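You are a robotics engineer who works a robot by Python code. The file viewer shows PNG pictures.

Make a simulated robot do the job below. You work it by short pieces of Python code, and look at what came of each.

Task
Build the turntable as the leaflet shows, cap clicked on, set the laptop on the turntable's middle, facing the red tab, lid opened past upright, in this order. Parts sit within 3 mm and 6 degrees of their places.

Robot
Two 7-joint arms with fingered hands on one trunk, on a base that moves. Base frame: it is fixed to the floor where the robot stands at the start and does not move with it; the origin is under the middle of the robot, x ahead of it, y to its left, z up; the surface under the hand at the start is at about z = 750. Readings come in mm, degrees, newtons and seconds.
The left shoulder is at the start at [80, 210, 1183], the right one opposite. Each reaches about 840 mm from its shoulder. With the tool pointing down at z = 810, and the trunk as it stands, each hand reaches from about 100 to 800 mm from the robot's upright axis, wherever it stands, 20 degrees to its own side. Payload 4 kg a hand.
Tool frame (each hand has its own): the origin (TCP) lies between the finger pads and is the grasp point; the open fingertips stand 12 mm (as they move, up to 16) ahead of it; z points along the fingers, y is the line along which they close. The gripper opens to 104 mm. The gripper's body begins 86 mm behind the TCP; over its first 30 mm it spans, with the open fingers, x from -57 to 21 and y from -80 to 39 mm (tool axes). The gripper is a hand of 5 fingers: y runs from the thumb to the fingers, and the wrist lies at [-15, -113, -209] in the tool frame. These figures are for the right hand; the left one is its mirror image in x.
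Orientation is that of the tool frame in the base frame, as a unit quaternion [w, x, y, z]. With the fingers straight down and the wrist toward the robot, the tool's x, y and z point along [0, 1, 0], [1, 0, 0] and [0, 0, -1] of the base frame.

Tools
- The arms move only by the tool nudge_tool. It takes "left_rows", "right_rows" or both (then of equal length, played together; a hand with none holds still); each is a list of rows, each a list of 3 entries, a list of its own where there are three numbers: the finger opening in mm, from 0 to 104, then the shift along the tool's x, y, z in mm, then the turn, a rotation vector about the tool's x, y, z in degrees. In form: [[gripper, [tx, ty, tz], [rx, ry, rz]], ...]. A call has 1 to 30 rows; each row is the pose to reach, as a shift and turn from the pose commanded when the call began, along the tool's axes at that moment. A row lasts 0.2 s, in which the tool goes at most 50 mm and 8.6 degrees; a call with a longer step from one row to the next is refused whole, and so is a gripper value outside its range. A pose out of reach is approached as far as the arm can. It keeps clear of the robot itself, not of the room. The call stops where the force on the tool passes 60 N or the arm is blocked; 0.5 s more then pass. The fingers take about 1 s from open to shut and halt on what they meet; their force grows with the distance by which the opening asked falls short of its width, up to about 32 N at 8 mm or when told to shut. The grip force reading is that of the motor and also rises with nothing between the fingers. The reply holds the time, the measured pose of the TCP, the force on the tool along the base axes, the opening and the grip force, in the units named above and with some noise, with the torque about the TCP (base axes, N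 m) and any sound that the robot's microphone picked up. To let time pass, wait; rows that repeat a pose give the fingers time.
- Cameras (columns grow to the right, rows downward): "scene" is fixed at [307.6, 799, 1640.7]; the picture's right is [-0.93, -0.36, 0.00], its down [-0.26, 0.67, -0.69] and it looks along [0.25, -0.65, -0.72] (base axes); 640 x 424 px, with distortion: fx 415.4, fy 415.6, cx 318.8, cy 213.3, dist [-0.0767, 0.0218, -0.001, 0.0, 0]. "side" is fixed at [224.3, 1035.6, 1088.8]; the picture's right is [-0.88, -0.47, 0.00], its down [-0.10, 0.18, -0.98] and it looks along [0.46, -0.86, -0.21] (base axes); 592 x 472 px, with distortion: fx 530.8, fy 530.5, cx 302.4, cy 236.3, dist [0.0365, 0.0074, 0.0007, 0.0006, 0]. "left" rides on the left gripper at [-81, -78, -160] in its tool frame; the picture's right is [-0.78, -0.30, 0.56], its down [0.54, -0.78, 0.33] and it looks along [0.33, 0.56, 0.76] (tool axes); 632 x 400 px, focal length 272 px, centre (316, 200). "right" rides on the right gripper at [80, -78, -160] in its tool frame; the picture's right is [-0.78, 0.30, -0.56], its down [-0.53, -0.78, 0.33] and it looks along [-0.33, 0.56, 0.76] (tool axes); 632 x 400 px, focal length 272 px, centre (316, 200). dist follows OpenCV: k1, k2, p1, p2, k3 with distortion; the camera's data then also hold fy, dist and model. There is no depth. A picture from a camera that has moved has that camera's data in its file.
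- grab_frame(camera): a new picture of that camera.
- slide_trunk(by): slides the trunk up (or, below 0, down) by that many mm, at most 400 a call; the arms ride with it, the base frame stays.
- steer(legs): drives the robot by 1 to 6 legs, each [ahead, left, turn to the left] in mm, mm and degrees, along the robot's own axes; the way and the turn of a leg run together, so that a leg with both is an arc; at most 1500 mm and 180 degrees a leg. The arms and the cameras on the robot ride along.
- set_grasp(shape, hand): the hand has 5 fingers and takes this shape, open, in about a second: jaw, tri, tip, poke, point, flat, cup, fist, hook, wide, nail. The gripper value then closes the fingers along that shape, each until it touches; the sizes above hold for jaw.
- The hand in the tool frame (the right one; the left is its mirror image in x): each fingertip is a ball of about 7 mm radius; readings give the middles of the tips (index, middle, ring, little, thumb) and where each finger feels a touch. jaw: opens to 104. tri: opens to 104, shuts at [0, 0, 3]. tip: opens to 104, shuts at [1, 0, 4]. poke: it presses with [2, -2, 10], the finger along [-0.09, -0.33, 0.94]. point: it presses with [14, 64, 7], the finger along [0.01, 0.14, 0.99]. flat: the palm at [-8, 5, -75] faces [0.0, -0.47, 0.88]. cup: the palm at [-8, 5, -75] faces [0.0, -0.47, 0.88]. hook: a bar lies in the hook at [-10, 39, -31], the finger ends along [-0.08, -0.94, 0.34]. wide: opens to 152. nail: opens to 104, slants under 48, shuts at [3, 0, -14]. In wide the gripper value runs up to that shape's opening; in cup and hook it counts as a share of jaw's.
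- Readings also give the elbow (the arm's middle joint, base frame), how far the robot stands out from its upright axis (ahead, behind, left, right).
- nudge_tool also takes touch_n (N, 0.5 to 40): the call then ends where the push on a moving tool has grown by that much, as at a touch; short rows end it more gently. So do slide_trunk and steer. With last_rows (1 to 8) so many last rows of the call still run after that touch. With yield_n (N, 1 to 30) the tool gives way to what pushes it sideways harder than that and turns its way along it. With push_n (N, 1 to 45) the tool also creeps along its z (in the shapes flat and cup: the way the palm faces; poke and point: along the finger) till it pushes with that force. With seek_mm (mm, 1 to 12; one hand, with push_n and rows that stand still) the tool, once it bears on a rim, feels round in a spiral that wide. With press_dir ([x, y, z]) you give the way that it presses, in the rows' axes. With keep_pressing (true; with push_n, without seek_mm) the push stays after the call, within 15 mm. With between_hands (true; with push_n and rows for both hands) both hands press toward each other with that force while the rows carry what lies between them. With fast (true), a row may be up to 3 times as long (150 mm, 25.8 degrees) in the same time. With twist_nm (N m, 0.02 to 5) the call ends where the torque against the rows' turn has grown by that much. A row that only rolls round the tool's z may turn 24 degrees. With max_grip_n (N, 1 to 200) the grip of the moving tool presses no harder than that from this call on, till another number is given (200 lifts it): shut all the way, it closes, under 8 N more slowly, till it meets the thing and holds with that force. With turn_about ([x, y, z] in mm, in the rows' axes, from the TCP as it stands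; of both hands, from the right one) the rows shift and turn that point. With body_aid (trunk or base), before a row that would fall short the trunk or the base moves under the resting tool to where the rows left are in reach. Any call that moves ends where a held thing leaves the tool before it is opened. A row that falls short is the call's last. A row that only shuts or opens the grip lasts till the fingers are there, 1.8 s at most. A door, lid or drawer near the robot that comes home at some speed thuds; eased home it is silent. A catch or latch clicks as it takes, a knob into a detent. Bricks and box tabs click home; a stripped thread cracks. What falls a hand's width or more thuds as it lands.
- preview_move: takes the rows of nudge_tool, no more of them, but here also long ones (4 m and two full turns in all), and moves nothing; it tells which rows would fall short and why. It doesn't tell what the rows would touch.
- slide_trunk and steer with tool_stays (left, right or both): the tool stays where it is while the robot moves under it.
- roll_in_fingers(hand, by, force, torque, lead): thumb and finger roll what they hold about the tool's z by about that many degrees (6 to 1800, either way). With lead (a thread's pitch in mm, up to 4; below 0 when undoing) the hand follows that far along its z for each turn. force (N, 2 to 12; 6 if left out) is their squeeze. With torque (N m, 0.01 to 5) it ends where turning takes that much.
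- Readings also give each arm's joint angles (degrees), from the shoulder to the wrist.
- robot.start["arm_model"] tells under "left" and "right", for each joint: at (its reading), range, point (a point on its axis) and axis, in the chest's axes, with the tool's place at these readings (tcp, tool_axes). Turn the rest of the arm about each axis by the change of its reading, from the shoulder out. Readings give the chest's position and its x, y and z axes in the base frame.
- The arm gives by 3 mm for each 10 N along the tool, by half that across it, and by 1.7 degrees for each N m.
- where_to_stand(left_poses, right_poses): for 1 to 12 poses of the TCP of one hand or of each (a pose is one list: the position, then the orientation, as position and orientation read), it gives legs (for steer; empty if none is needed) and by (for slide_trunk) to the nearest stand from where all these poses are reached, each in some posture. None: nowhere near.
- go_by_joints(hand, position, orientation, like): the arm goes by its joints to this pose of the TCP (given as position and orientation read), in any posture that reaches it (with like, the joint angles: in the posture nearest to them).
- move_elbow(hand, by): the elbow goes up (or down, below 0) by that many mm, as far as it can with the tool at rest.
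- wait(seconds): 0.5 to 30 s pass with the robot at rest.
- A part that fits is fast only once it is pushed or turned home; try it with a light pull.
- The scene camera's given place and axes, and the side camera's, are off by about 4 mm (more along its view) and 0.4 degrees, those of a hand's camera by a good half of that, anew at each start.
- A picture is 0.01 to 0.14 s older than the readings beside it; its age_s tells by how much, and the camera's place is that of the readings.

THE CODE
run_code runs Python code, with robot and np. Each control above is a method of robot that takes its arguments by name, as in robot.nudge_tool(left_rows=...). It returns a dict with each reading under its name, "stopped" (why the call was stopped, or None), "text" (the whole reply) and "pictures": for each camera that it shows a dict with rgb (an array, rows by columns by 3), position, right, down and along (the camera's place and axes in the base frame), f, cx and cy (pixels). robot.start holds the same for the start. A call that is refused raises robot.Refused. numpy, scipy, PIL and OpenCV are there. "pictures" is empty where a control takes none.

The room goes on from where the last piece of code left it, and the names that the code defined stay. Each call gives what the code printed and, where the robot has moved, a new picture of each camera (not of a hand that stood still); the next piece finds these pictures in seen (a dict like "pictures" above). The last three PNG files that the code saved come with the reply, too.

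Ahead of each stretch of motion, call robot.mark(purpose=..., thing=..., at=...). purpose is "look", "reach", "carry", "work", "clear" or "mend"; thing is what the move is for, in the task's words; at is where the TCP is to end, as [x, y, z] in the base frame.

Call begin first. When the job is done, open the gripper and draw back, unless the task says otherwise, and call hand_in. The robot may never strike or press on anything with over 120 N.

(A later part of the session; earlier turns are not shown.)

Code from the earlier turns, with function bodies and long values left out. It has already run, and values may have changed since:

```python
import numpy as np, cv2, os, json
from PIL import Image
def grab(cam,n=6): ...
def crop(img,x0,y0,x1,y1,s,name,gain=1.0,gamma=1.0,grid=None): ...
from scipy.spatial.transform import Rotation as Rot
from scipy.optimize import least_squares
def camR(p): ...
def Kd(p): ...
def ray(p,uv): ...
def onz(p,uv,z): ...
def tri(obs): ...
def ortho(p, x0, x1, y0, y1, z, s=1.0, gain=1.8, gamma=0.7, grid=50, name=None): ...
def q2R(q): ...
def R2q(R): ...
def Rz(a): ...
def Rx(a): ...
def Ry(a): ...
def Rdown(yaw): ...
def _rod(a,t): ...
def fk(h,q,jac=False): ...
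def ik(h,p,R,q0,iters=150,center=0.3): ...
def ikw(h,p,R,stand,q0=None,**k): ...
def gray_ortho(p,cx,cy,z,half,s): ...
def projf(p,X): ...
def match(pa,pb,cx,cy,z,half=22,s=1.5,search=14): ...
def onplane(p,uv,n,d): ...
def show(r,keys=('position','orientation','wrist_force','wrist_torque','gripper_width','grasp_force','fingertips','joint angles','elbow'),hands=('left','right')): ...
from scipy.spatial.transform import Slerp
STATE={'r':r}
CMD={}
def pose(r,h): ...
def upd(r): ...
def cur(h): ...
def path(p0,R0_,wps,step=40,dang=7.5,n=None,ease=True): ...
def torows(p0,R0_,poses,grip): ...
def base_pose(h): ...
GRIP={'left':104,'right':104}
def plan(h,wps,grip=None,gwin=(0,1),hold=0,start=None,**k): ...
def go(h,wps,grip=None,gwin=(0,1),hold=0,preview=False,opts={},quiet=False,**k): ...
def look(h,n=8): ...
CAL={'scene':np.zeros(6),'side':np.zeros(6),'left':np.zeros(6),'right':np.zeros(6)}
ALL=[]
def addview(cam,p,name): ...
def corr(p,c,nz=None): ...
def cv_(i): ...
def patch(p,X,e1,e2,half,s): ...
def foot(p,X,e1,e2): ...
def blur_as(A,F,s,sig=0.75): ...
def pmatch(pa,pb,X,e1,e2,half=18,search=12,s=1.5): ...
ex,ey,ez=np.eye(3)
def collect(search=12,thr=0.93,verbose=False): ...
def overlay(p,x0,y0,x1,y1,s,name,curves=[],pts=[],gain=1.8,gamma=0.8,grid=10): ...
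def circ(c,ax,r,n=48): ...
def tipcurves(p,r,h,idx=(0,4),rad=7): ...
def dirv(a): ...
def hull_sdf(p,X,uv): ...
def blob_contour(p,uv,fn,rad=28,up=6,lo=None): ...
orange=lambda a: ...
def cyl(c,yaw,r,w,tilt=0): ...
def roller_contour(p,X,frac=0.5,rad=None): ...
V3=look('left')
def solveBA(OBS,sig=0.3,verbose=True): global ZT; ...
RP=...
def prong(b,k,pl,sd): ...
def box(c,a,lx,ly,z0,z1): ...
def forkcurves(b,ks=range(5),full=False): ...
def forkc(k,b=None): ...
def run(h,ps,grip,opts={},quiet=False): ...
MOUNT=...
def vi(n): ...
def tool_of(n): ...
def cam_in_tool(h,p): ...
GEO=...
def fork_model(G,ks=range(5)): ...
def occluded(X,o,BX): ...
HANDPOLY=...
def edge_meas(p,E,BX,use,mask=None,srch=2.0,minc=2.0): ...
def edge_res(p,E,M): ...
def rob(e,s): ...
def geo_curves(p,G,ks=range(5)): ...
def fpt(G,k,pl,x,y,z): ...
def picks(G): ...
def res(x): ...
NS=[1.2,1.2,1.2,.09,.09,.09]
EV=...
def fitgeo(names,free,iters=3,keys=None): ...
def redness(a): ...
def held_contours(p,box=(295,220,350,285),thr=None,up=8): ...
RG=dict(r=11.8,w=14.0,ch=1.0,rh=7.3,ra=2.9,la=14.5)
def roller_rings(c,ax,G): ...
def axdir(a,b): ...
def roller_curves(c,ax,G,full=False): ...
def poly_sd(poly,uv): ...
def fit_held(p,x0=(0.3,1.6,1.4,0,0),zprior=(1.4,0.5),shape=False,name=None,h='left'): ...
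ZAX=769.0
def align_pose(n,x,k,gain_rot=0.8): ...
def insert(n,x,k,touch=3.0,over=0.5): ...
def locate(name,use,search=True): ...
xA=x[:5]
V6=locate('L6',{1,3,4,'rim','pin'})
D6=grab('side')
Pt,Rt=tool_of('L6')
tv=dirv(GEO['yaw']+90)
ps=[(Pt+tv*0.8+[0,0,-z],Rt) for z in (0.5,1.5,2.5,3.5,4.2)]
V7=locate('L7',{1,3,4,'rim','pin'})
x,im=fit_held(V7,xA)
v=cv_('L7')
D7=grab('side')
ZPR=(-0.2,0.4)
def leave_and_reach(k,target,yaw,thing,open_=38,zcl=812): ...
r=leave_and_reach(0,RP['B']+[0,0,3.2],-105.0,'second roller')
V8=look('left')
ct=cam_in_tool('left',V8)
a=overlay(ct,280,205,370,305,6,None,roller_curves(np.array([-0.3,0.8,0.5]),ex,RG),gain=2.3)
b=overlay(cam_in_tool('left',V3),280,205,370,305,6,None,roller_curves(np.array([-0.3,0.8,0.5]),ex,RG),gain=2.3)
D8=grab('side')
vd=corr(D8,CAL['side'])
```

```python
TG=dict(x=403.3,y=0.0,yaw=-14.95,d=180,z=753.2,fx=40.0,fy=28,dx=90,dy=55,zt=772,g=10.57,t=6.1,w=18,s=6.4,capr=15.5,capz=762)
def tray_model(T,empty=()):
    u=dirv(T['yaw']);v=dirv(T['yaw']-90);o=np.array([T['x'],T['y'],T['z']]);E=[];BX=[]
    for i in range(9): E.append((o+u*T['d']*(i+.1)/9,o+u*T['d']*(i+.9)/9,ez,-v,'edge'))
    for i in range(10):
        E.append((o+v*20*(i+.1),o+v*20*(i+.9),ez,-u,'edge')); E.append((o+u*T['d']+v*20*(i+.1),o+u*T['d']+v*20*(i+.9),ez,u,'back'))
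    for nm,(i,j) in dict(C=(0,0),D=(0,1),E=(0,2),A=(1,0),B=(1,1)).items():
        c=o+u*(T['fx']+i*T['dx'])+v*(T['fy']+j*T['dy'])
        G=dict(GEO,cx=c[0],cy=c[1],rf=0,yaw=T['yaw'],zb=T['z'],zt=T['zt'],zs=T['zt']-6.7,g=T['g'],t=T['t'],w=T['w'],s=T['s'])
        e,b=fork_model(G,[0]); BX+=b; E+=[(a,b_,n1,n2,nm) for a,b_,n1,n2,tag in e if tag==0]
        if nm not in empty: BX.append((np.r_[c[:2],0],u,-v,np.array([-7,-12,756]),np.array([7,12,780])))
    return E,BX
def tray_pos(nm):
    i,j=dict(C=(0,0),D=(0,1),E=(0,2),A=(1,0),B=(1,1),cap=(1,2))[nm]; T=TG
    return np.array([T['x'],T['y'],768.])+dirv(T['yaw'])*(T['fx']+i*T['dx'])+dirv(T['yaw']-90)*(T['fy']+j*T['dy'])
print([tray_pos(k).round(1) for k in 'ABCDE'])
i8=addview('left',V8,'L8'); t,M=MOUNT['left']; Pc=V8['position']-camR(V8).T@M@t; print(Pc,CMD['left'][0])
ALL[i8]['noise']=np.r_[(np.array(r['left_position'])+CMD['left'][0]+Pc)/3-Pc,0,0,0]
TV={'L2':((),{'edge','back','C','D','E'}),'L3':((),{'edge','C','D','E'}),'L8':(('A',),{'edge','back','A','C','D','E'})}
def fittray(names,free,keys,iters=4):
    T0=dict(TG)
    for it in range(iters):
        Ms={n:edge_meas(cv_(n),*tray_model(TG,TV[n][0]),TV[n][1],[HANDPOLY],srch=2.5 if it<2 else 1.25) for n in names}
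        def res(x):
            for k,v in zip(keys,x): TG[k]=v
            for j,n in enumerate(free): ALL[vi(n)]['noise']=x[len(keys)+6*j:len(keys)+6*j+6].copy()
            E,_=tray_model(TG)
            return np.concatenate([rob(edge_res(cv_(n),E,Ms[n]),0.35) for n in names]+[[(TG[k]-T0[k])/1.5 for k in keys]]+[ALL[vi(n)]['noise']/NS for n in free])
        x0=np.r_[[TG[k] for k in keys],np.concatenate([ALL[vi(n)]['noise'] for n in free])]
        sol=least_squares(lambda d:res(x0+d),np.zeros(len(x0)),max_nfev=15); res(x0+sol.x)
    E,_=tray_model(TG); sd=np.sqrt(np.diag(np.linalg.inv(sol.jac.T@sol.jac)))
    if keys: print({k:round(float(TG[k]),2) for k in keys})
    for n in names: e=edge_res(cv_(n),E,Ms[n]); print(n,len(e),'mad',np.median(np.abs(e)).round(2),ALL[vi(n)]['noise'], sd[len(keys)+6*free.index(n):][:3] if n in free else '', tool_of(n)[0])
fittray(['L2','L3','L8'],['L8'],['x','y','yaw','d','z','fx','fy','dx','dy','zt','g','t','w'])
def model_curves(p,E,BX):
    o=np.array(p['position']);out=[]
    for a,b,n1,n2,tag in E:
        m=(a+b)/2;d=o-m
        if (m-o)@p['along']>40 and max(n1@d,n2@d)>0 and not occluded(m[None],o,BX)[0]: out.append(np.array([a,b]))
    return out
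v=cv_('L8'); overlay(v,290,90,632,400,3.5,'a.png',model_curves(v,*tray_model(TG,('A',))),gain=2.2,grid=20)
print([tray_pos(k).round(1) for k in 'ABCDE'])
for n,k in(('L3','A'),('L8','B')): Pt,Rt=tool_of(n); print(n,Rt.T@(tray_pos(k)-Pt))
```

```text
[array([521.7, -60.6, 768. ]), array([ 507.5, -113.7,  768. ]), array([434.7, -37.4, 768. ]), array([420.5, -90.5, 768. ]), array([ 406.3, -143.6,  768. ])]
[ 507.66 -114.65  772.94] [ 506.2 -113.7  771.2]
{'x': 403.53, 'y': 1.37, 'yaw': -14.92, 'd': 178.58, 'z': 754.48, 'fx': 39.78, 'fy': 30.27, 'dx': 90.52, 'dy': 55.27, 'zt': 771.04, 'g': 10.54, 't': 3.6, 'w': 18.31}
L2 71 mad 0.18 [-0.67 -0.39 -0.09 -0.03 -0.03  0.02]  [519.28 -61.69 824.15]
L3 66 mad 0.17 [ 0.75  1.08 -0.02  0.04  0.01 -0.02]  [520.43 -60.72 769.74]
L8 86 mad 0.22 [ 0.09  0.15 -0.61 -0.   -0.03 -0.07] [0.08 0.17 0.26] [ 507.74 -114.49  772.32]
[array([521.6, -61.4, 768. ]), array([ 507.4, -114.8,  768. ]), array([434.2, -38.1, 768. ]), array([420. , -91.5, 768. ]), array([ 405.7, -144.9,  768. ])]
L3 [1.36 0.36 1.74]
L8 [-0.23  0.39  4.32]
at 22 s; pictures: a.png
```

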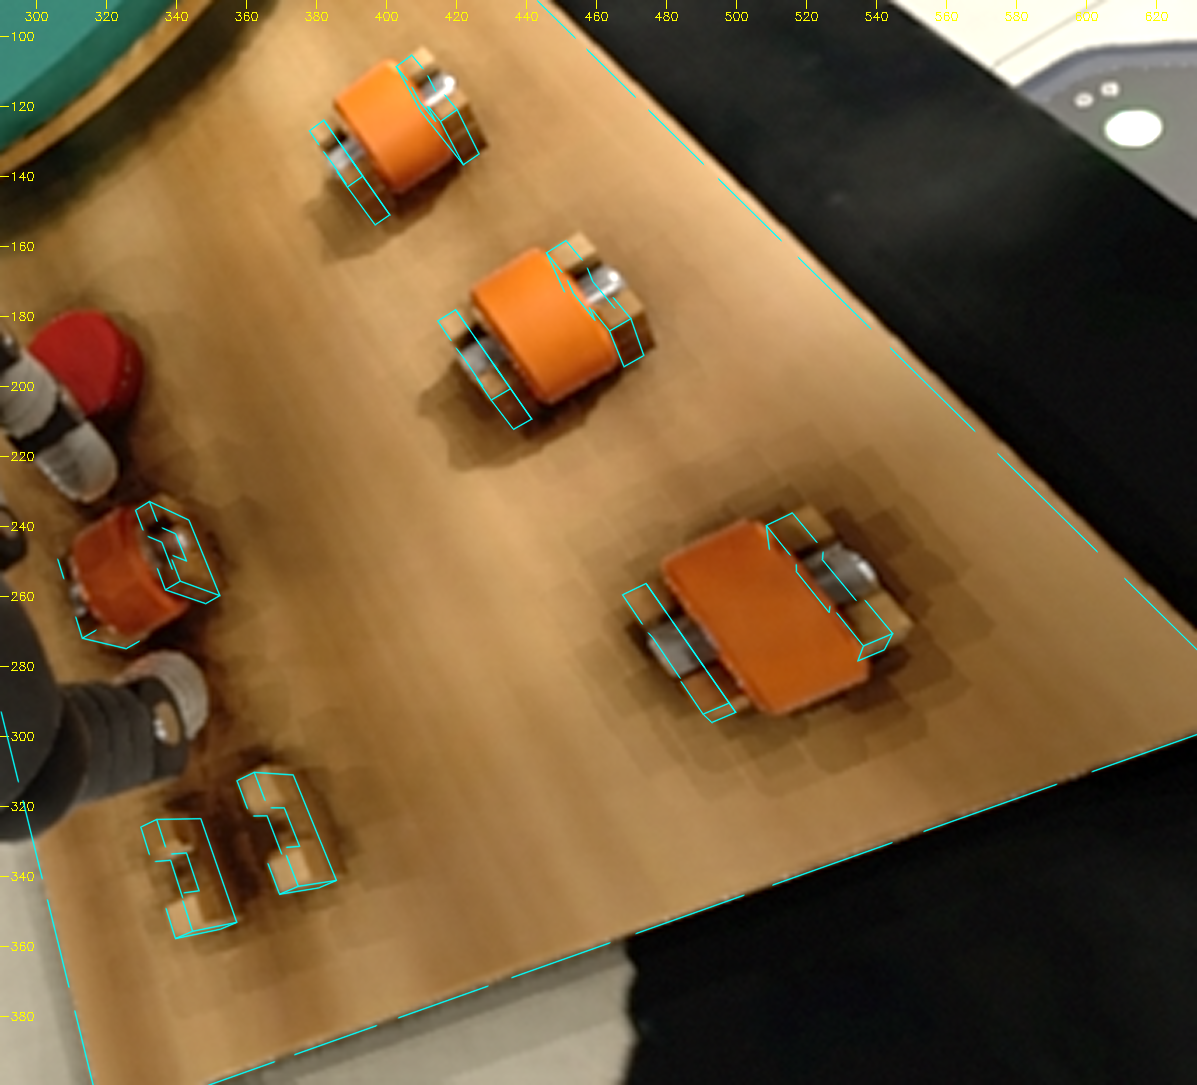

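```python
def grip_roller(n,shift):
    Pt,Rt=tool_of(n); CMD['left']=(Pt,Rt); p=Pt+Rt@np.array(shift)
    r=run('left',[(p,Rt),(p,Rt)],[33,10],opts=dict(max_grip_n=12))
    return r
def carry_roller(k,yaw,thing,zh=792.5,zcl=812):
    Fc=fpt(GEO,k,0,0,0,zh); p0,R0_=base_pose('left'); Rn=Rdown(yaw)
    Fc=Fc-Rn@[0.3,0.9,0]
    robot.mark(purpose='carry',thing=thing,at=[float(Fc[0]),float(Fc[1]),770.])
    d=Fc-p0;d[2]=0;d/=np.linalg.norm(d); sl=Slerp([0,1],Rot.from_matrix([R0_,Rn]))
    ps=[(p0+[0,0,5],R0_),(p0+[0,0,15],R0_)]
    ps+=path(ps[-1][0],R0_,[(np.r_[(p0+d*20)[:2],zcl],sl(0.08).as_matrix()),(np.r_[(Fc-d*22)[:2],zcl+2],sl(0.95).as_matrix()),(Fc,Rn)],step=36,dang=8)
    return run('left',ps,10)
r=grip_roller('L8',[-1.6,0,2.6])
V9=look('left')
assert 19<r['left_gripper_width']<25
r=carry_roller(1,GEO['yaw']+72-90,'second roller')
V10=locate('L10',{0,1,2,3,4,'rim','pin'})
x,im=fit_held(V10,(0,0.9,-0.2,0,0),ZPR); align_pose('L10',x,1); xB=x
v=cv_('L10'); overlay(v,280,0,632,400,2.8,'a.png',geo_curves(v,GEO),gain=2.2,grid=20)
Pt,Rt=tool_of('L10'); c=Pt+Rt@x[:3]; ax=Rt@axdir(x[3],x[4])
def sidecheck(c,ax,k,im):
    vd=corr(grab('side'),CAL['side']); u=projf(vd,c)[0].astype(int)
    a=overlay(vd,u[0]-18,u[1]-14,u[0]+18,u[1]+25,15,None,roller_curves(c,ax,RG)[:3]+geo_curves(vd,GEO,[k]),gain=2.3,grid=5)
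    Image.fromarray(np.hstack([im,a])).save('b.png')
sidecheck(c,ax,1,im)
```

```text
t 23.9 stopped None base [167.5, -1.8, -14.0] chest [170.2, -3.0, 1182.5]
  left {'position': [506.5, -114.3, 769.6], 'orientation': [0.002, 0.991, -0.131, 0.001], 'wrist_force': [0.4, 0.9, 0.8], 'wrist_torque': [-0.01, 0.02, 0.02], 'gripper_width': 23.7, 'grasp_force': 12.0, 'fingertips': [[-1.6, 14.6, 2.8], [7.7, -2.5, -52.6], [25.2, -7.2, -60.0], [35.5, -7.5, -66.5], [0.8, -17.7, 1.5]], 'joint angles': [0.2, 10.7, -26.8, 95.3, 37.8, -86.6, -60.3], 'elbow': [335.4, 182.8, 885.6]}
  ["left joints allow a turn about the tool's z of: [160.0, -140.0]"]
  left_touch: [[-0.2, 11.5, 2.0], -, -, -, [-0.1, -12.4, 0.0]]
  rows 2 err [ 0.3 -0.2 -0.1] [ 0.09 -0.07  0.03]
t 28.4 stopped None base [167.5, -1.8, -14.0] chest [171.0, -1.1, 1182.1]
  left {'position': [635.9, 284.5, 796.1], 'orientation': [-0.003, 0.878, 0.479, -0.002], 'wrist_force': [0.6, 0.9, 0.3], 'wrist_torque': [0.0, 0.01, -0.01], 'gripper_width': 23.3, 'grasp_force': 12.3, 'fingertips': [[0.0, 14.6, 3.4], [8.8, -1.6, -59.2], [25.0, -3.2, -66.2], [37.1, -5.5, -69.9], [-0.7, -16.9, 1.8]], 'joint angles': [38.4, 10.1, 11.7, 100.4, 31.9, -94.5, -61.8], 'elbow': [328.2, 193.3, 885.1]}
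  ["left joints allow a turn about the tool's z of: [170.0, -140.0]"]
  left_touch: [[-0.1, 11.2, 2.4], -, -, -, [-0.4, -11.9, -0.1]]
  rows 17 err [-2.2  0.6  3.6] [0.19 0.37 0.18]
L10 114 mad 0.22 [-0.45  0.82 -0.82 -0.17 -0.17 -0.08] [0.06 0.05 0.11 0.04 0.05 0.02]
  tool [635.16 284.81 794.02] reading [635.9 284.5 796.1] cmd [638.05 283.94 792.5 ]
held [ 0.14  1.32 -0.15 -0.47 -3.2 ] +- [0.18 0.19 0.35 0.53 0.49]
roller z 794.17 off rad,tan -1.0 2.48 rot [ 2.68 -1.74 -0.68]
at 28 s; pictures: scene, left, side, a.png, b.png
```

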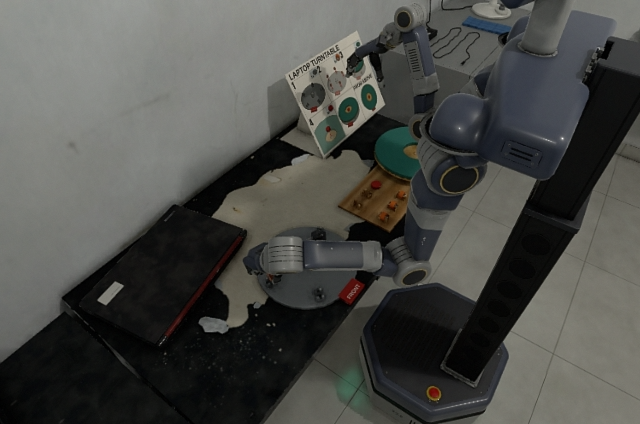

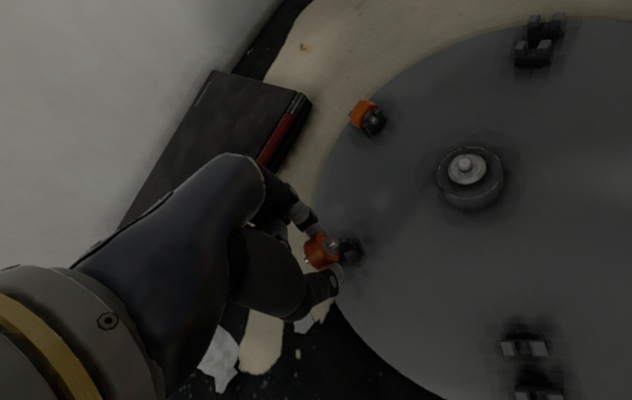

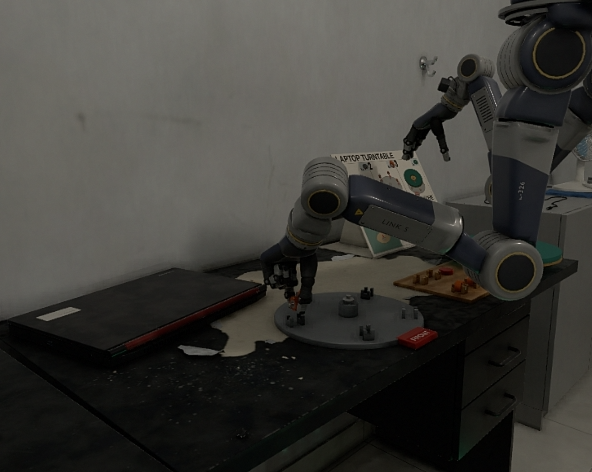

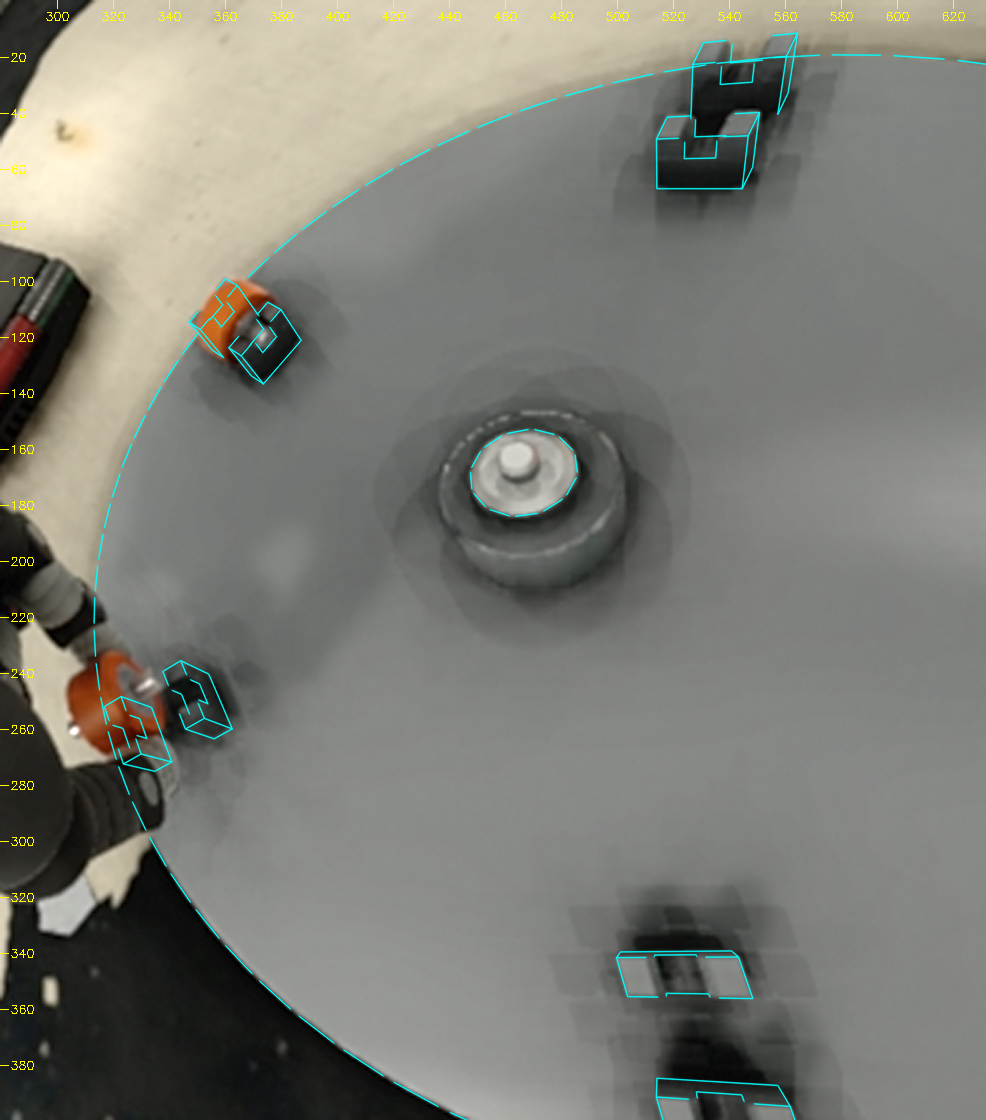

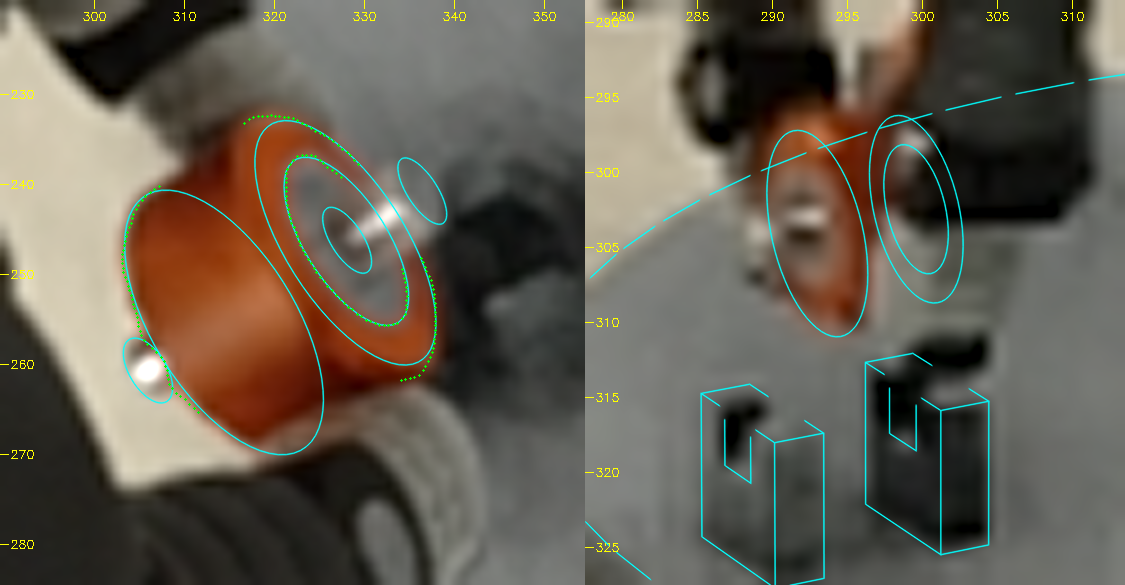

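```python
def along_los(x,z):
    y=np.array(x,float).copy(); d=y[:3]-MOUNT['left'][0]; y[:3]+=d*(z-y[2])/d[2]; return y
xB=along_los(xB,-0.4)
def check(name,x0,k,use):
    p=locate(name,use); x,im=fit_held(p,x0,(x0[2],0.4)); align_pose(name,x,k)
    v=cv_(name); a=overlay(v,290,220,355,285,9,None,geo_curves(v,GEO,[k]),gain=2.6)
    Image.fromarray(np.hstack([im,a])).save('a.png')
    vd=corr(grab('side'),CAL['side']); c=fpt(GEO,k,0,0,0,ZAX); u=projf(vd,c)[0].astype(int)
    overlay(vd,u[0]-22,u[1]-22,u[0]+22,u[1]+18,15,'b.png',roller_curves(c,dirv(GEO['yaw']+72*k),RG)[:2],gain=2.3,grid=5)
    return x
r=insert('L10',xB,1,touch=4.5,over=0.3)
x=check('L11',xB,1,{0,2,3,4,'rim','pin'})
```

```text
roller z 794.42 off rad,tan -1.13 2.6 rot [ 2.68 -1.74 -0.68]
t 31.1 stopped None base [167.5, -1.9, -14.0] chest [170.7, -1.5, 1182.2]
  left {'position': [639.4, 284.1, 769.5], 'orientation': [-0.008, 0.879, 0.476, 0.02], 'wrist_force': [0.8, -1.1, 3.0], 'wrist_torque': [-0.01, -0.04, -0.03], 'gripper_width': 23.0, 'grasp_force': 12.1, 'fingertips': [[-0.5, 15.5, 3.2], [8.8, -1.6, -59.2], [25.0, -3.2, -66.2], [37.1, -5.5, -69.9], [-0.8, -15.8, 1.1]], 'joint angles': [37.8, 7.0, 11.5, 98.4, 32.1, -88.0, -65.6], 'elbow': [310.2, 187.6, 884.1]}
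  ["left joints allow a turn about the tool's z of: [170.0, -250.0]"]
  left_touch: [[-0.6, 13.1, 4.2], -, -, -, [-1.2, -12.3, 0.7]]
  rows 11 err [ 1.4 -0.3  1.2] [-0.34 -0.32  0.16]
  sank by readings 26.6 wanted 25.4
L11 81 mad 0.17 [-1.22  0.17 -0.17 -0.07 -0.25 -0.08] [0.06 0.04 0.09 0.04 0.05 0.02]
  tool [637.28 284.01 768.92] reading [639.4 284.1 769.5] cmd [637.98 284.36 768.3 ]
held [ 0.6   1.77 -0.27 -0.36 -3.4 ] +- [0.28 0.24 0.38 0.82 1.11]
roller z 769.22 off rad,tan -0.08 -0.18 rot [ 0.78 -0.5  -0.04]
at 31 s; pictures: scene, left, side, a.png, b.png
```

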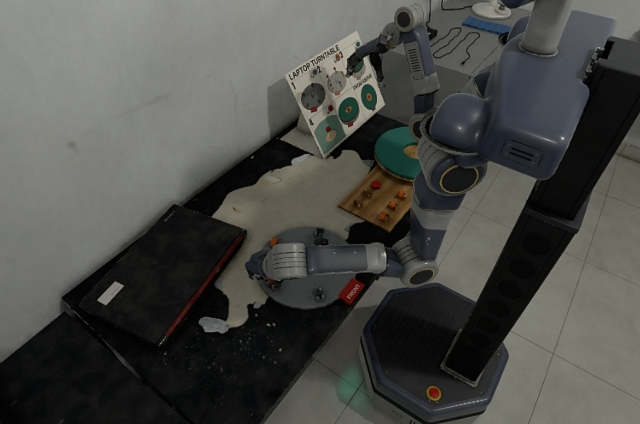

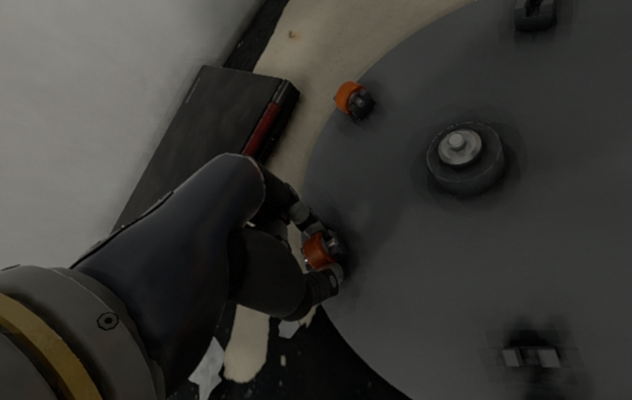

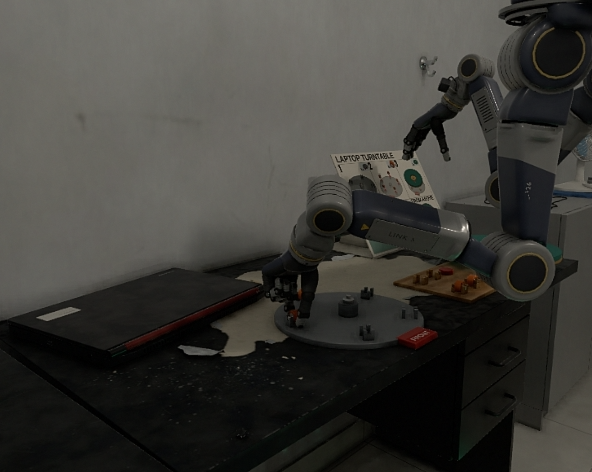

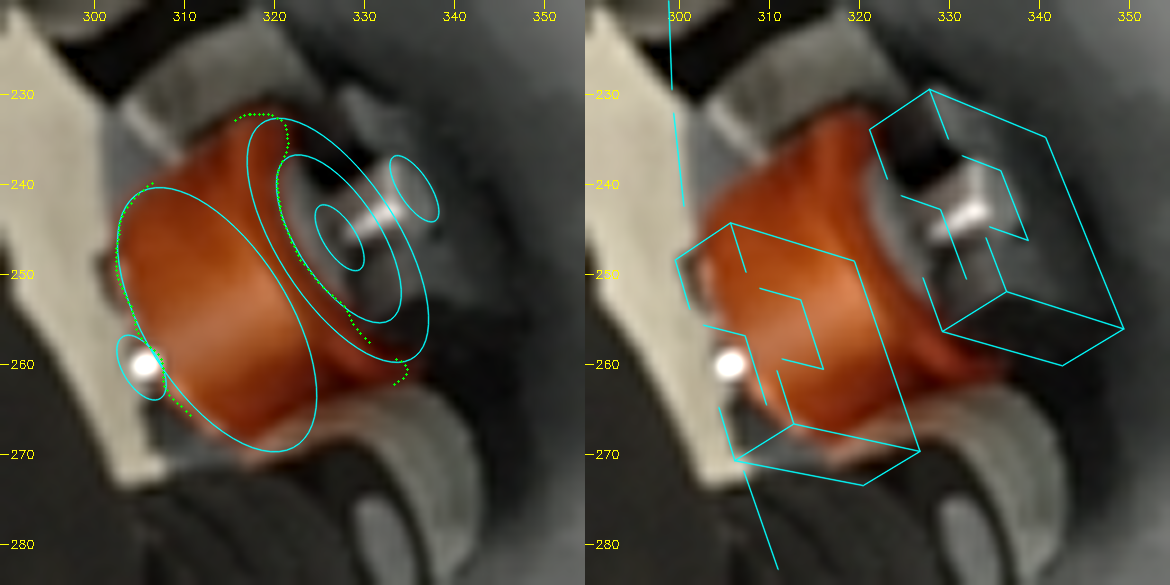

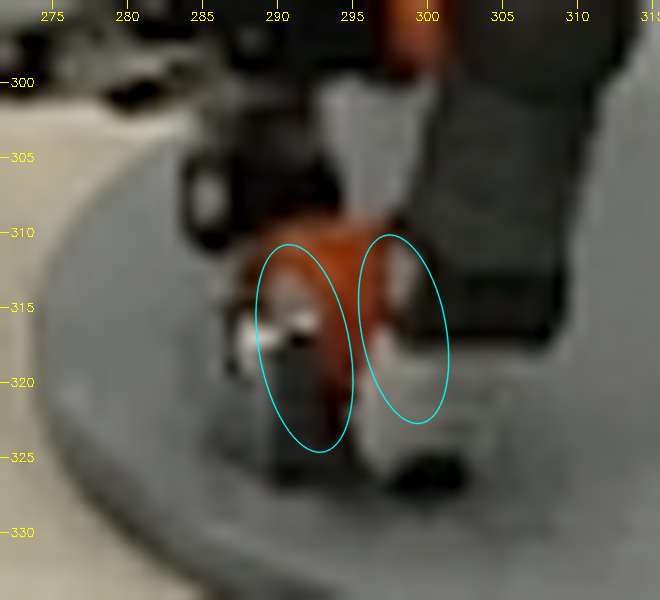

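```python
TG.update(t=6.1)
def locate_tray(name,empty,use,target):
    p=look('left'); i=addview('left',p,name); t,M=MOUNT['left']; Pc=p['position']-camR(p).T@M@t
    Pr=np.array(STATE['r']['left_position']); ALL[i]['noise']=np.r_[(Pr-Pc)*0.5,0,0,0]
    TV[name]=(empty,use); fittray([name],[name],[])
    Pt,Rt=tool_of(name); print('  tool',Pt,'reading',Pr,'cam',Pc,'cmd',CMD['left'][0])
    # roller offset in the tool from its outline, height taken from the located hand
    v=cv_(name); con=roller_contour(v,target); 
    return p,Pt,Rt
def image_shift(p,ref,box=(300,228,352,276)):
    x0,y0,x1,y1=box
    f=lambda a:cv2.resize((a[...,0]-1.35*a[...,1])/(a[...,0]+25),None,fx=4,fy=4,interpolation=cv2.INTER_CUBIC).astype(np.float32)
    A=f(ref['rgb'][y0:y1,x0:x1]);Bm=f(p['rgb'][y0-9:y1+9,x0-9:x1+9])
    M=cv2.matchTemplate(Bm,A,cv2.TM_CCOEFF_NORMED);_,mx,_,(i,j)=cv2.minMaxLoc(M); return np.array([i,j])/4-9,mx
def grasp_shift(name,p,zgoal=769.7):
    Pt,Rt=tool_of(name); du,mx=image_shift(p,V3); ct=cam_in_tool('left',p); X0=np.array([-0.3,0.6,0.7])
    dz=Pt[2]-zgoal; X=onz(ct,projf(ct,X0)[0]+du,X0[2]+dz)[0]; print('  image shift',du,round(mx,2),'tool shift',X-X0)
    a=overlay(ct,280,205,370,305,6,None,roller_curves(X,ex,RG),gain=2.3); b=overlay(cam_in_tool('left',V3),280,205,370,305,6,None,roller_curves(X0,ex,RG),gain=2.3)
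    Image.fromarray(np.hstack([a,b])).save('a.png')
    return X-X0
print(grasp_shift('L8',V8))
r=leave_and_reach(1,RP['C']+[-1.8,0.6,2.5],-105.0,'third roller')
p,Pt,Rt=locate_tray('L12',('A','B'),{'edge','D','E'},RP['C']); sh=grasp_shift('L12',p)
vd=corr(grab('side'),CAL['side']); overlay(vd,265,275,445,355,7,'b.png',geo_curves(vd,GEO,[2,3,4]),gain=2.2)
```

```text
image shift [ 4.  -0.5] 0.88 tool shift [-1.83 -0.02  2.62]
[-1.83 -0.02  2.62]
t 33.4 stopped stopped in row 2 (left hand): the held thing left the tool; the commanded pose is now the measured one base [167.5, -1.9, -14.0] chest [168.7, -2.0, 1182.1]
  left {'position': [638.9, 284.8, 771.6], 'orientation': [-0.008, 0.879, 0.476, 0.02], 'wrist_force': [0.2, 1.2, 4.3], 'wrist_torque': [-0.08, -0.13, 0.01], 'gripper_width': 36.1, 'grasp_force': 0.1, 'fingertips': [[-0.1, 26.9, 5.1], [9.2, -3.7, -46.9], [25.0, -6.3, -55.8], [36.2, -8.2, -61.8], [-0.5, -29.0, 3.5]], 'joint angles': [37.8, 7.0, 11.6, 98.5, 32.1, -88.1, -65.6], 'elbow': [315.4, 186.2, 885.9]}
  ["left joints allow a turn about the tool's z of: [170.0, -250.0]", 'stopped in row 2 (left hand): the held thing left the tool; the commanded pose is now the measured one']
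  left_touch: [[-3.2, 29.0, 13.0], -, -, -, -]
  rows 15 err [206.9 321.4   1.1] [ 0.65 -2.56 71.86]
Traceback (most recent call last):
  File "code34", line 31, in <lambda>
    sol=least_squares(lambda d:res(x0+d),np.zeros(len(x0)),max_nfev=15); res(x0+sol.x)
                               ~~~^^^^^^
  File "code34", line 29, in res
    return np.concatenate([rob(edge_res(cv_(n),E,Ms[n]),0.35) for n in names]+[[(TG[k]-T0[k])/1.5 for k in keys]]+[ALL[vi(n)]['noise']/NS for n in free])
                               ~~~~~~~~^^^^^^^^^^^^^^^^
  File "code27", line 68, in edge_res
    X=np.array([E[i][0]+tm*(E[i][1]-E[i][0]) for i,tm,*_ in M]); uv=projf(p,X)
                                                                    ~~~~~^^^^^
  File "code9", line 13, in projf
    Xc=(X-np.array(p['position']))@camR(p).T
        ~^~~~~~~~~~~~~~~~~~~~~~~~
ValueError: operands could not be broadcast together with shapes (1,0) (3,)
at 33 s; pictures: scene, left, side, a.png
```

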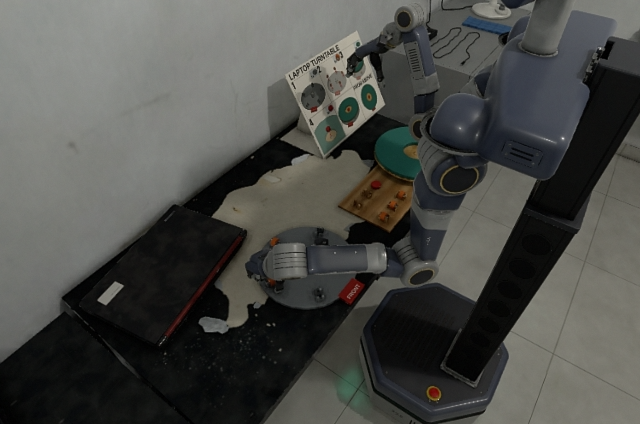

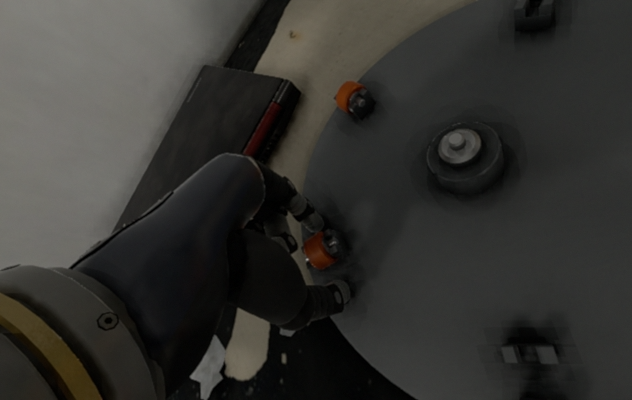

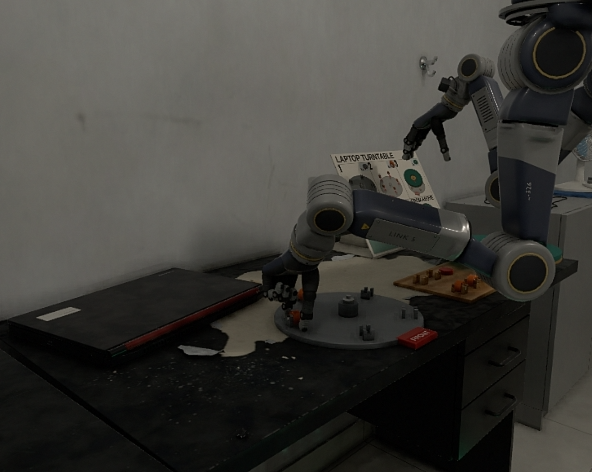

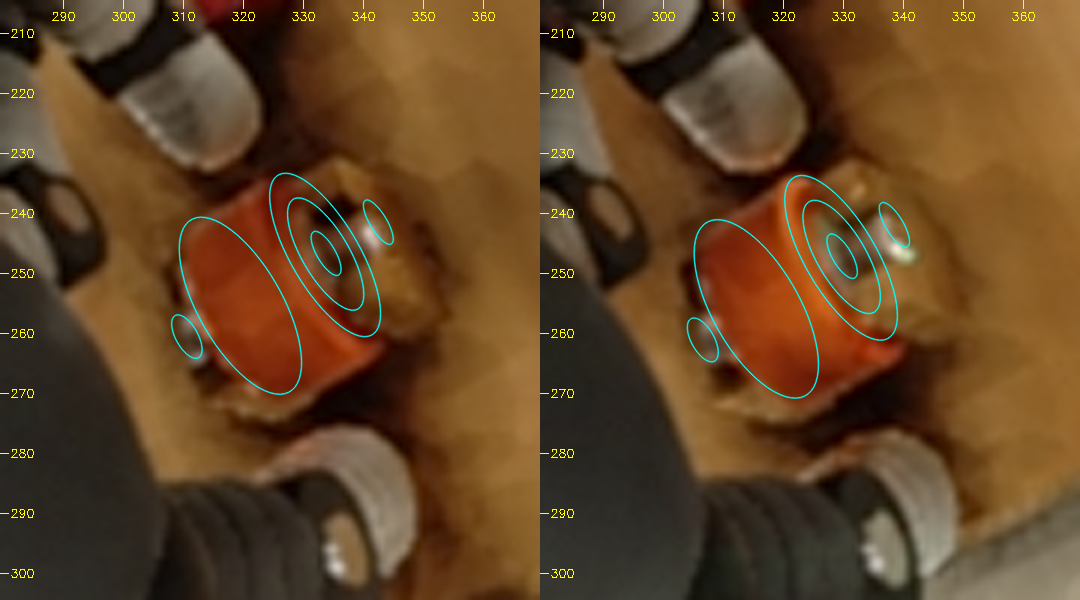

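```python
ALL.pop(); 
V12=locate('L12b',{0,2,3,4,'rim','pin'}); CMD['left']=tool_of('L12b')
def reach_from(target,yaw,thing,open_=38,zcl=812,first=None):
    p0,R0_=base_pose('left')
    robot.mark(purpose='reach',thing=thing,at=[float(a) for a in target])
    d=target-p0; d[2]=0; d/=np.linalg.norm(d); Rn=Rdown(yaw); sl=Slerp([0,1],Rot.from_matrix([R0_,Rn]))
    ps=[(p0+[0,0,8],R0_),(p0+[0,0,22],R0_)]
    ps+=path(ps[-1][0],R0_,[(np.r_[(p0+d*25)[:2],zcl+4],sl(0.12).as_matrix()),(np.r_[(target-d*14)[:2],zcl+2],sl(0.97).as_matrix()),(target+[0,0,22],Rn)],step=38,dang=8,ease=False)
    ps+=[(target+[0,0,8],Rn),(target,Rn)]
    return run('left',ps,open_)
r=reach_from(RP['C']+[-1.5,0.5,3.5],-105.0,'third roller')
assert not r['stopped']
p,Pt,Rt=locate_tray('L12',('A','B'),{'edge','D','E'},RP['C']); sh=grasp_shift('L12',p,771.0)
vd=corr(grab('side'),CAL['side']); overlay(vd,265,275,445,355,7,'b.png',geo_curves(vd,GEO,[2,3,4]),gain=2.2)
```

```text
L12b 64 mad 0.31 [ 1.15 -0.89 -0.23  0.03  0.1  -0.19] [0.13 0.08 0.12 0.05 0.05 0.04]
  tool [638.   284.66 769.59] reading [638.9 284.8 771.6] cmd None
t 37.0 stopped None base [167.5, -1.9, -14.0] chest [169.0, -2.4, 1182.0]
  left {'position': [433.5, -37.2, 769.9], 'orientation': [-0.001, 0.991, -0.131, -0.001], 'wrist_force': [0.2, 0.5, 0.3], 'wrist_torque': [-0.03, 0.01, 0.01], 'gripper_width': 38.8, 'grasp_force': 0.0, 'fingertips': [[0.5, 26.9, 4.2], [9.2, -3.7, -46.9], [25.0, -6.3, -55.8], [37.7, -8.2, -61.8], [-0.1, -27.2, 3.4]], 'joint angles': [5.3, -11.5, -20.4, 114.1, 31.8, -93.0, -71.9], 'elbow': [221.2, 204.0, 892.2]}
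  ["left joints allow a turn about the tool's z of: [210.0, -60.0]"]
  rows 15 err [ 1.2 -0.5 -1.6] [ 0.13  0.1  -0.06]
L12 40 mad 0.22 [ 1.54 -0.72  0.13  0.02  0.01  0.01] [0.12 0.18 0.3 ] [433.5  -36.78 769.32]
  tool [433.5  -36.78 769.32] reading [433.5 -37.2 769.9] cam [431.96 -36.07 769.19] cmd [432.3 -36.7 771.5]
  image shift [-2.25  0.25] 0.89 tool shift [ 0.9  -0.08 -1.68]
at 37 s; pictures: scene, left, side, a.png, b.png
```

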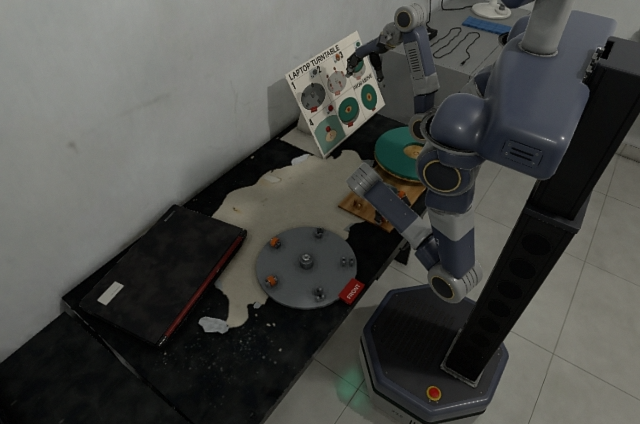

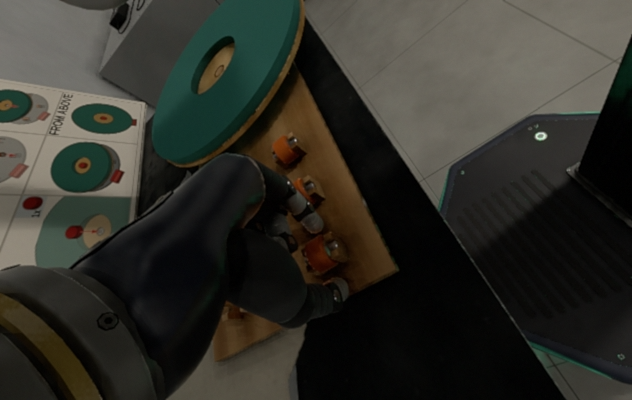

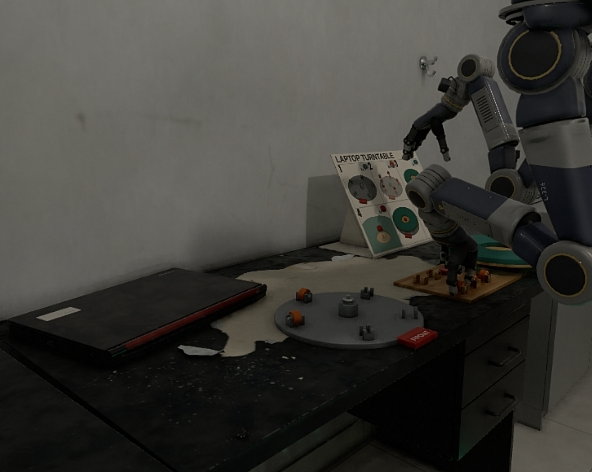

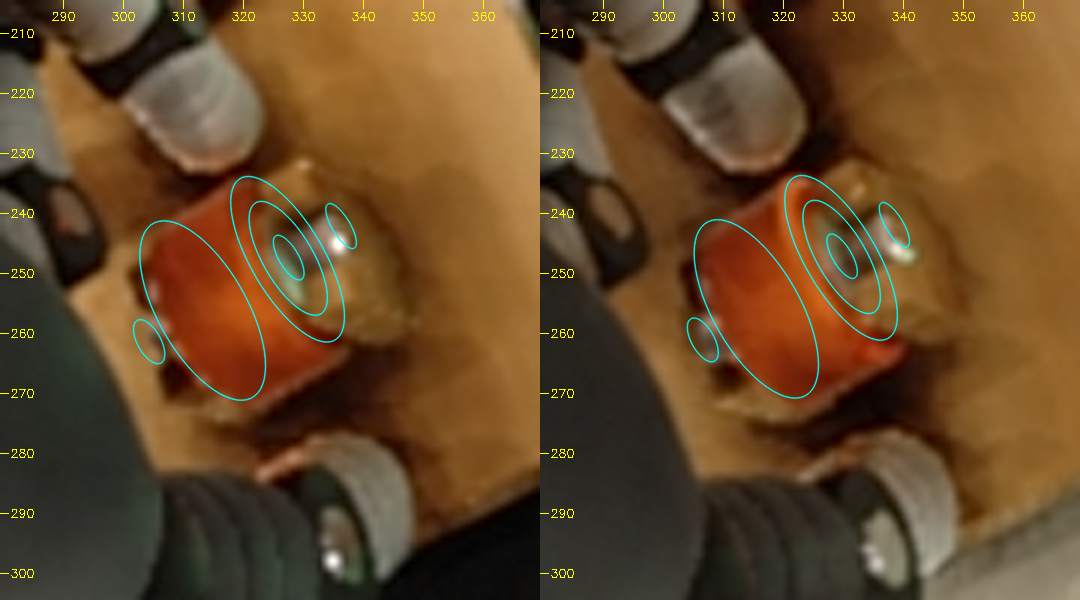

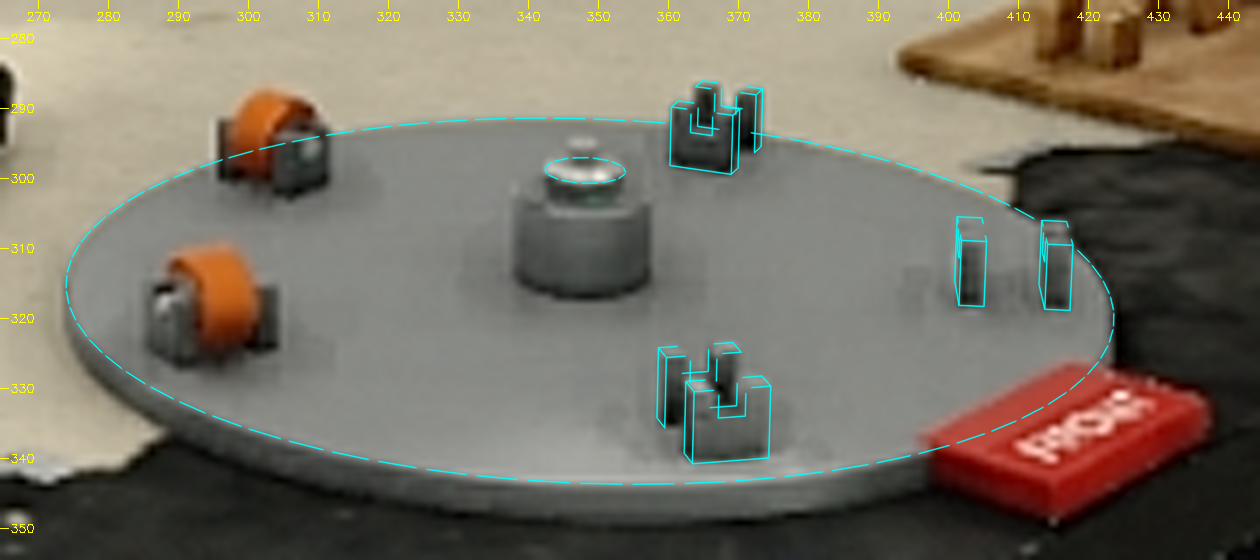

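```python
r=grip_roller('L12',sh)
assert 19<r['left_gripper_width']<25
def carry_roller(k,yaw,thing,zh=793.5,zcl=812,preview=False,comp=(0,0,0)):
    Fc=fpt(GEO,k,0,0,0,zh)+np.array(comp); p0,R0_=base_pose('left'); Rn=Rdown(yaw)
    Fc=Fc-Rn@[0.3,1.2,0]
    d=Fc-p0;d[2]=0;d/=np.linalg.norm(d); sl=Slerp([0,1],Rot.from_matrix([R0_,Rn]))
    ps=[(p0+[0,0,5],R0_),(p0+[0,0,15],R0_)]
    ps+=path(ps[-1][0],R0_,[(np.r_[(p0+d*20)[:2],zcl],sl(0.08).as_matrix()),(np.r_[(Fc-d*22)[:2],zcl+2],sl(0.95).as_matrix()),(Fc,Rn)],step=36,dang=8.2,ease=False)
    t=robot.preview_move(left_rows=torows(p0,R0_,ps,10))['text']; print(len(ps),t.split('\n')[0]); assert 'every row' in t
    robot.mark(purpose='carry',thing=thing,at=[float(Fc[0]),float(Fc[1]),770.])
    return run('left',ps,10)
def hover_measure(name,k,zp,use={0,1,2,3,4,'rim','pin'}):
    p=locate(name,use)
    x,im=fit_held(p,(0.3,1.2,zp,0,0),(zp,0.4)); align_pose(name,x,k)
    v=cv_(name); overlay(v,280,0,632,400,2.4,'a.png',geo_curves(v,GEO),gain=2.2,grid=20)
    Pt,Rt=tool_of(name); sidecheck(Pt+Rt@x[:3],Rt@axdir(x[3],x[4]),k,im); return x
r=carry_roller(2,GEO['yaw']+144-90,'third roller',comp=(1.5,0,-1))
assert not r['stopped']
xC=hover_measure('L13',2,1.0)
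```

```text
t 38.5 stopped None base [167.5, -1.8, -14.0] chest [169.1, -2.1, 1182.0]
  left {'position': [433.7, -37.6, 772.5], 'orientation': [-0.001, 0.991, -0.131, -0.001], 'wrist_force': [0.9, 1.5, 0.2], 'wrist_torque': [0.02, -0.01, 0.03], 'gripper_width': 21.4, 'grasp_force': 12.2, 'fingertips': [[0.5, 16.8, 2.4], [9.5, -2.8, -51.8], [25.1, -6.2, -59.4], [36.4, -8.4, -65.9], [0.0, -16.7, 3.0]], 'joint angles': [5.2, -11.1, -20.6, 114.4, 31.8, -93.4, -71.3], 'elbow': [220.4, 204.4, 892.5]}
  ["left joints allow a turn about the tool's z of: [210.0, -60.0]"]
  left_touch: [[-0.6, 11.3, 3.7], -, -, -, [0.1, -11.4, 1.9]]
  rows 2 err [-0.7 -0.7  1.5] [-0.08 -0.    0.02]
20 every row is in reach
t 43.0 stopped None base [167.5, -1.8, -14.0] chest [168.9, -1.9, 1182.4]
  left {'position': [512.1, 278.8, 794.2], 'orientation': [0.001, 0.428, 0.904, -0.005], 'wrist_force': [0.3, -0.2, 0.0], 'wrist_torque': [0.03, 0.0, -0.01], 'gripper_width': 21.0, 'grasp_force': 11.9, 'fingertips': [[0.5, 16.8, 2.4], [8.4, -2.7, -58.3], [24.9, -3.5, -65.9], [37.1, -4.8, -69.8], [0.0, -16.7, 3.0]], 'joint angles': [21.7, -30.7, 6.2, 130.0, -13.4, -66.7, 29.0], 'elbow': [125.4, 158.2, 934.7]}
  ["left joints allow a turn about the tool's z of: [260.0, -60.0]"]
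  left_touch: [[-0.4, 12.3, 3.3], -, -, -, [0.0, -12.4, 2.8]]
  rows 20 err [-0.7  2.8  1.7] [-0.57  0.14  0.28]
L13 100 mad 0.22 [ 0.49 -0.45  0.28 -0.06 -0.09  0.03] [0.05 0.05 0.12 0.05 0.05 0.02]
  tool [510.98 277.45 791.65] reading [512.1 278.8 794.2] cmd [512.84 275.96 792.5 ]
held [-1.03  0.05  1.34  1.73 -2.56] +- [0.2  0.2  0.35 0.74 0.77]
roller z 790.33 off rad,tan 0.04 0.5 rot [2.37 1.92 1.41]
at 43 s; pictures: scene, left, side, a.png, b.png
```

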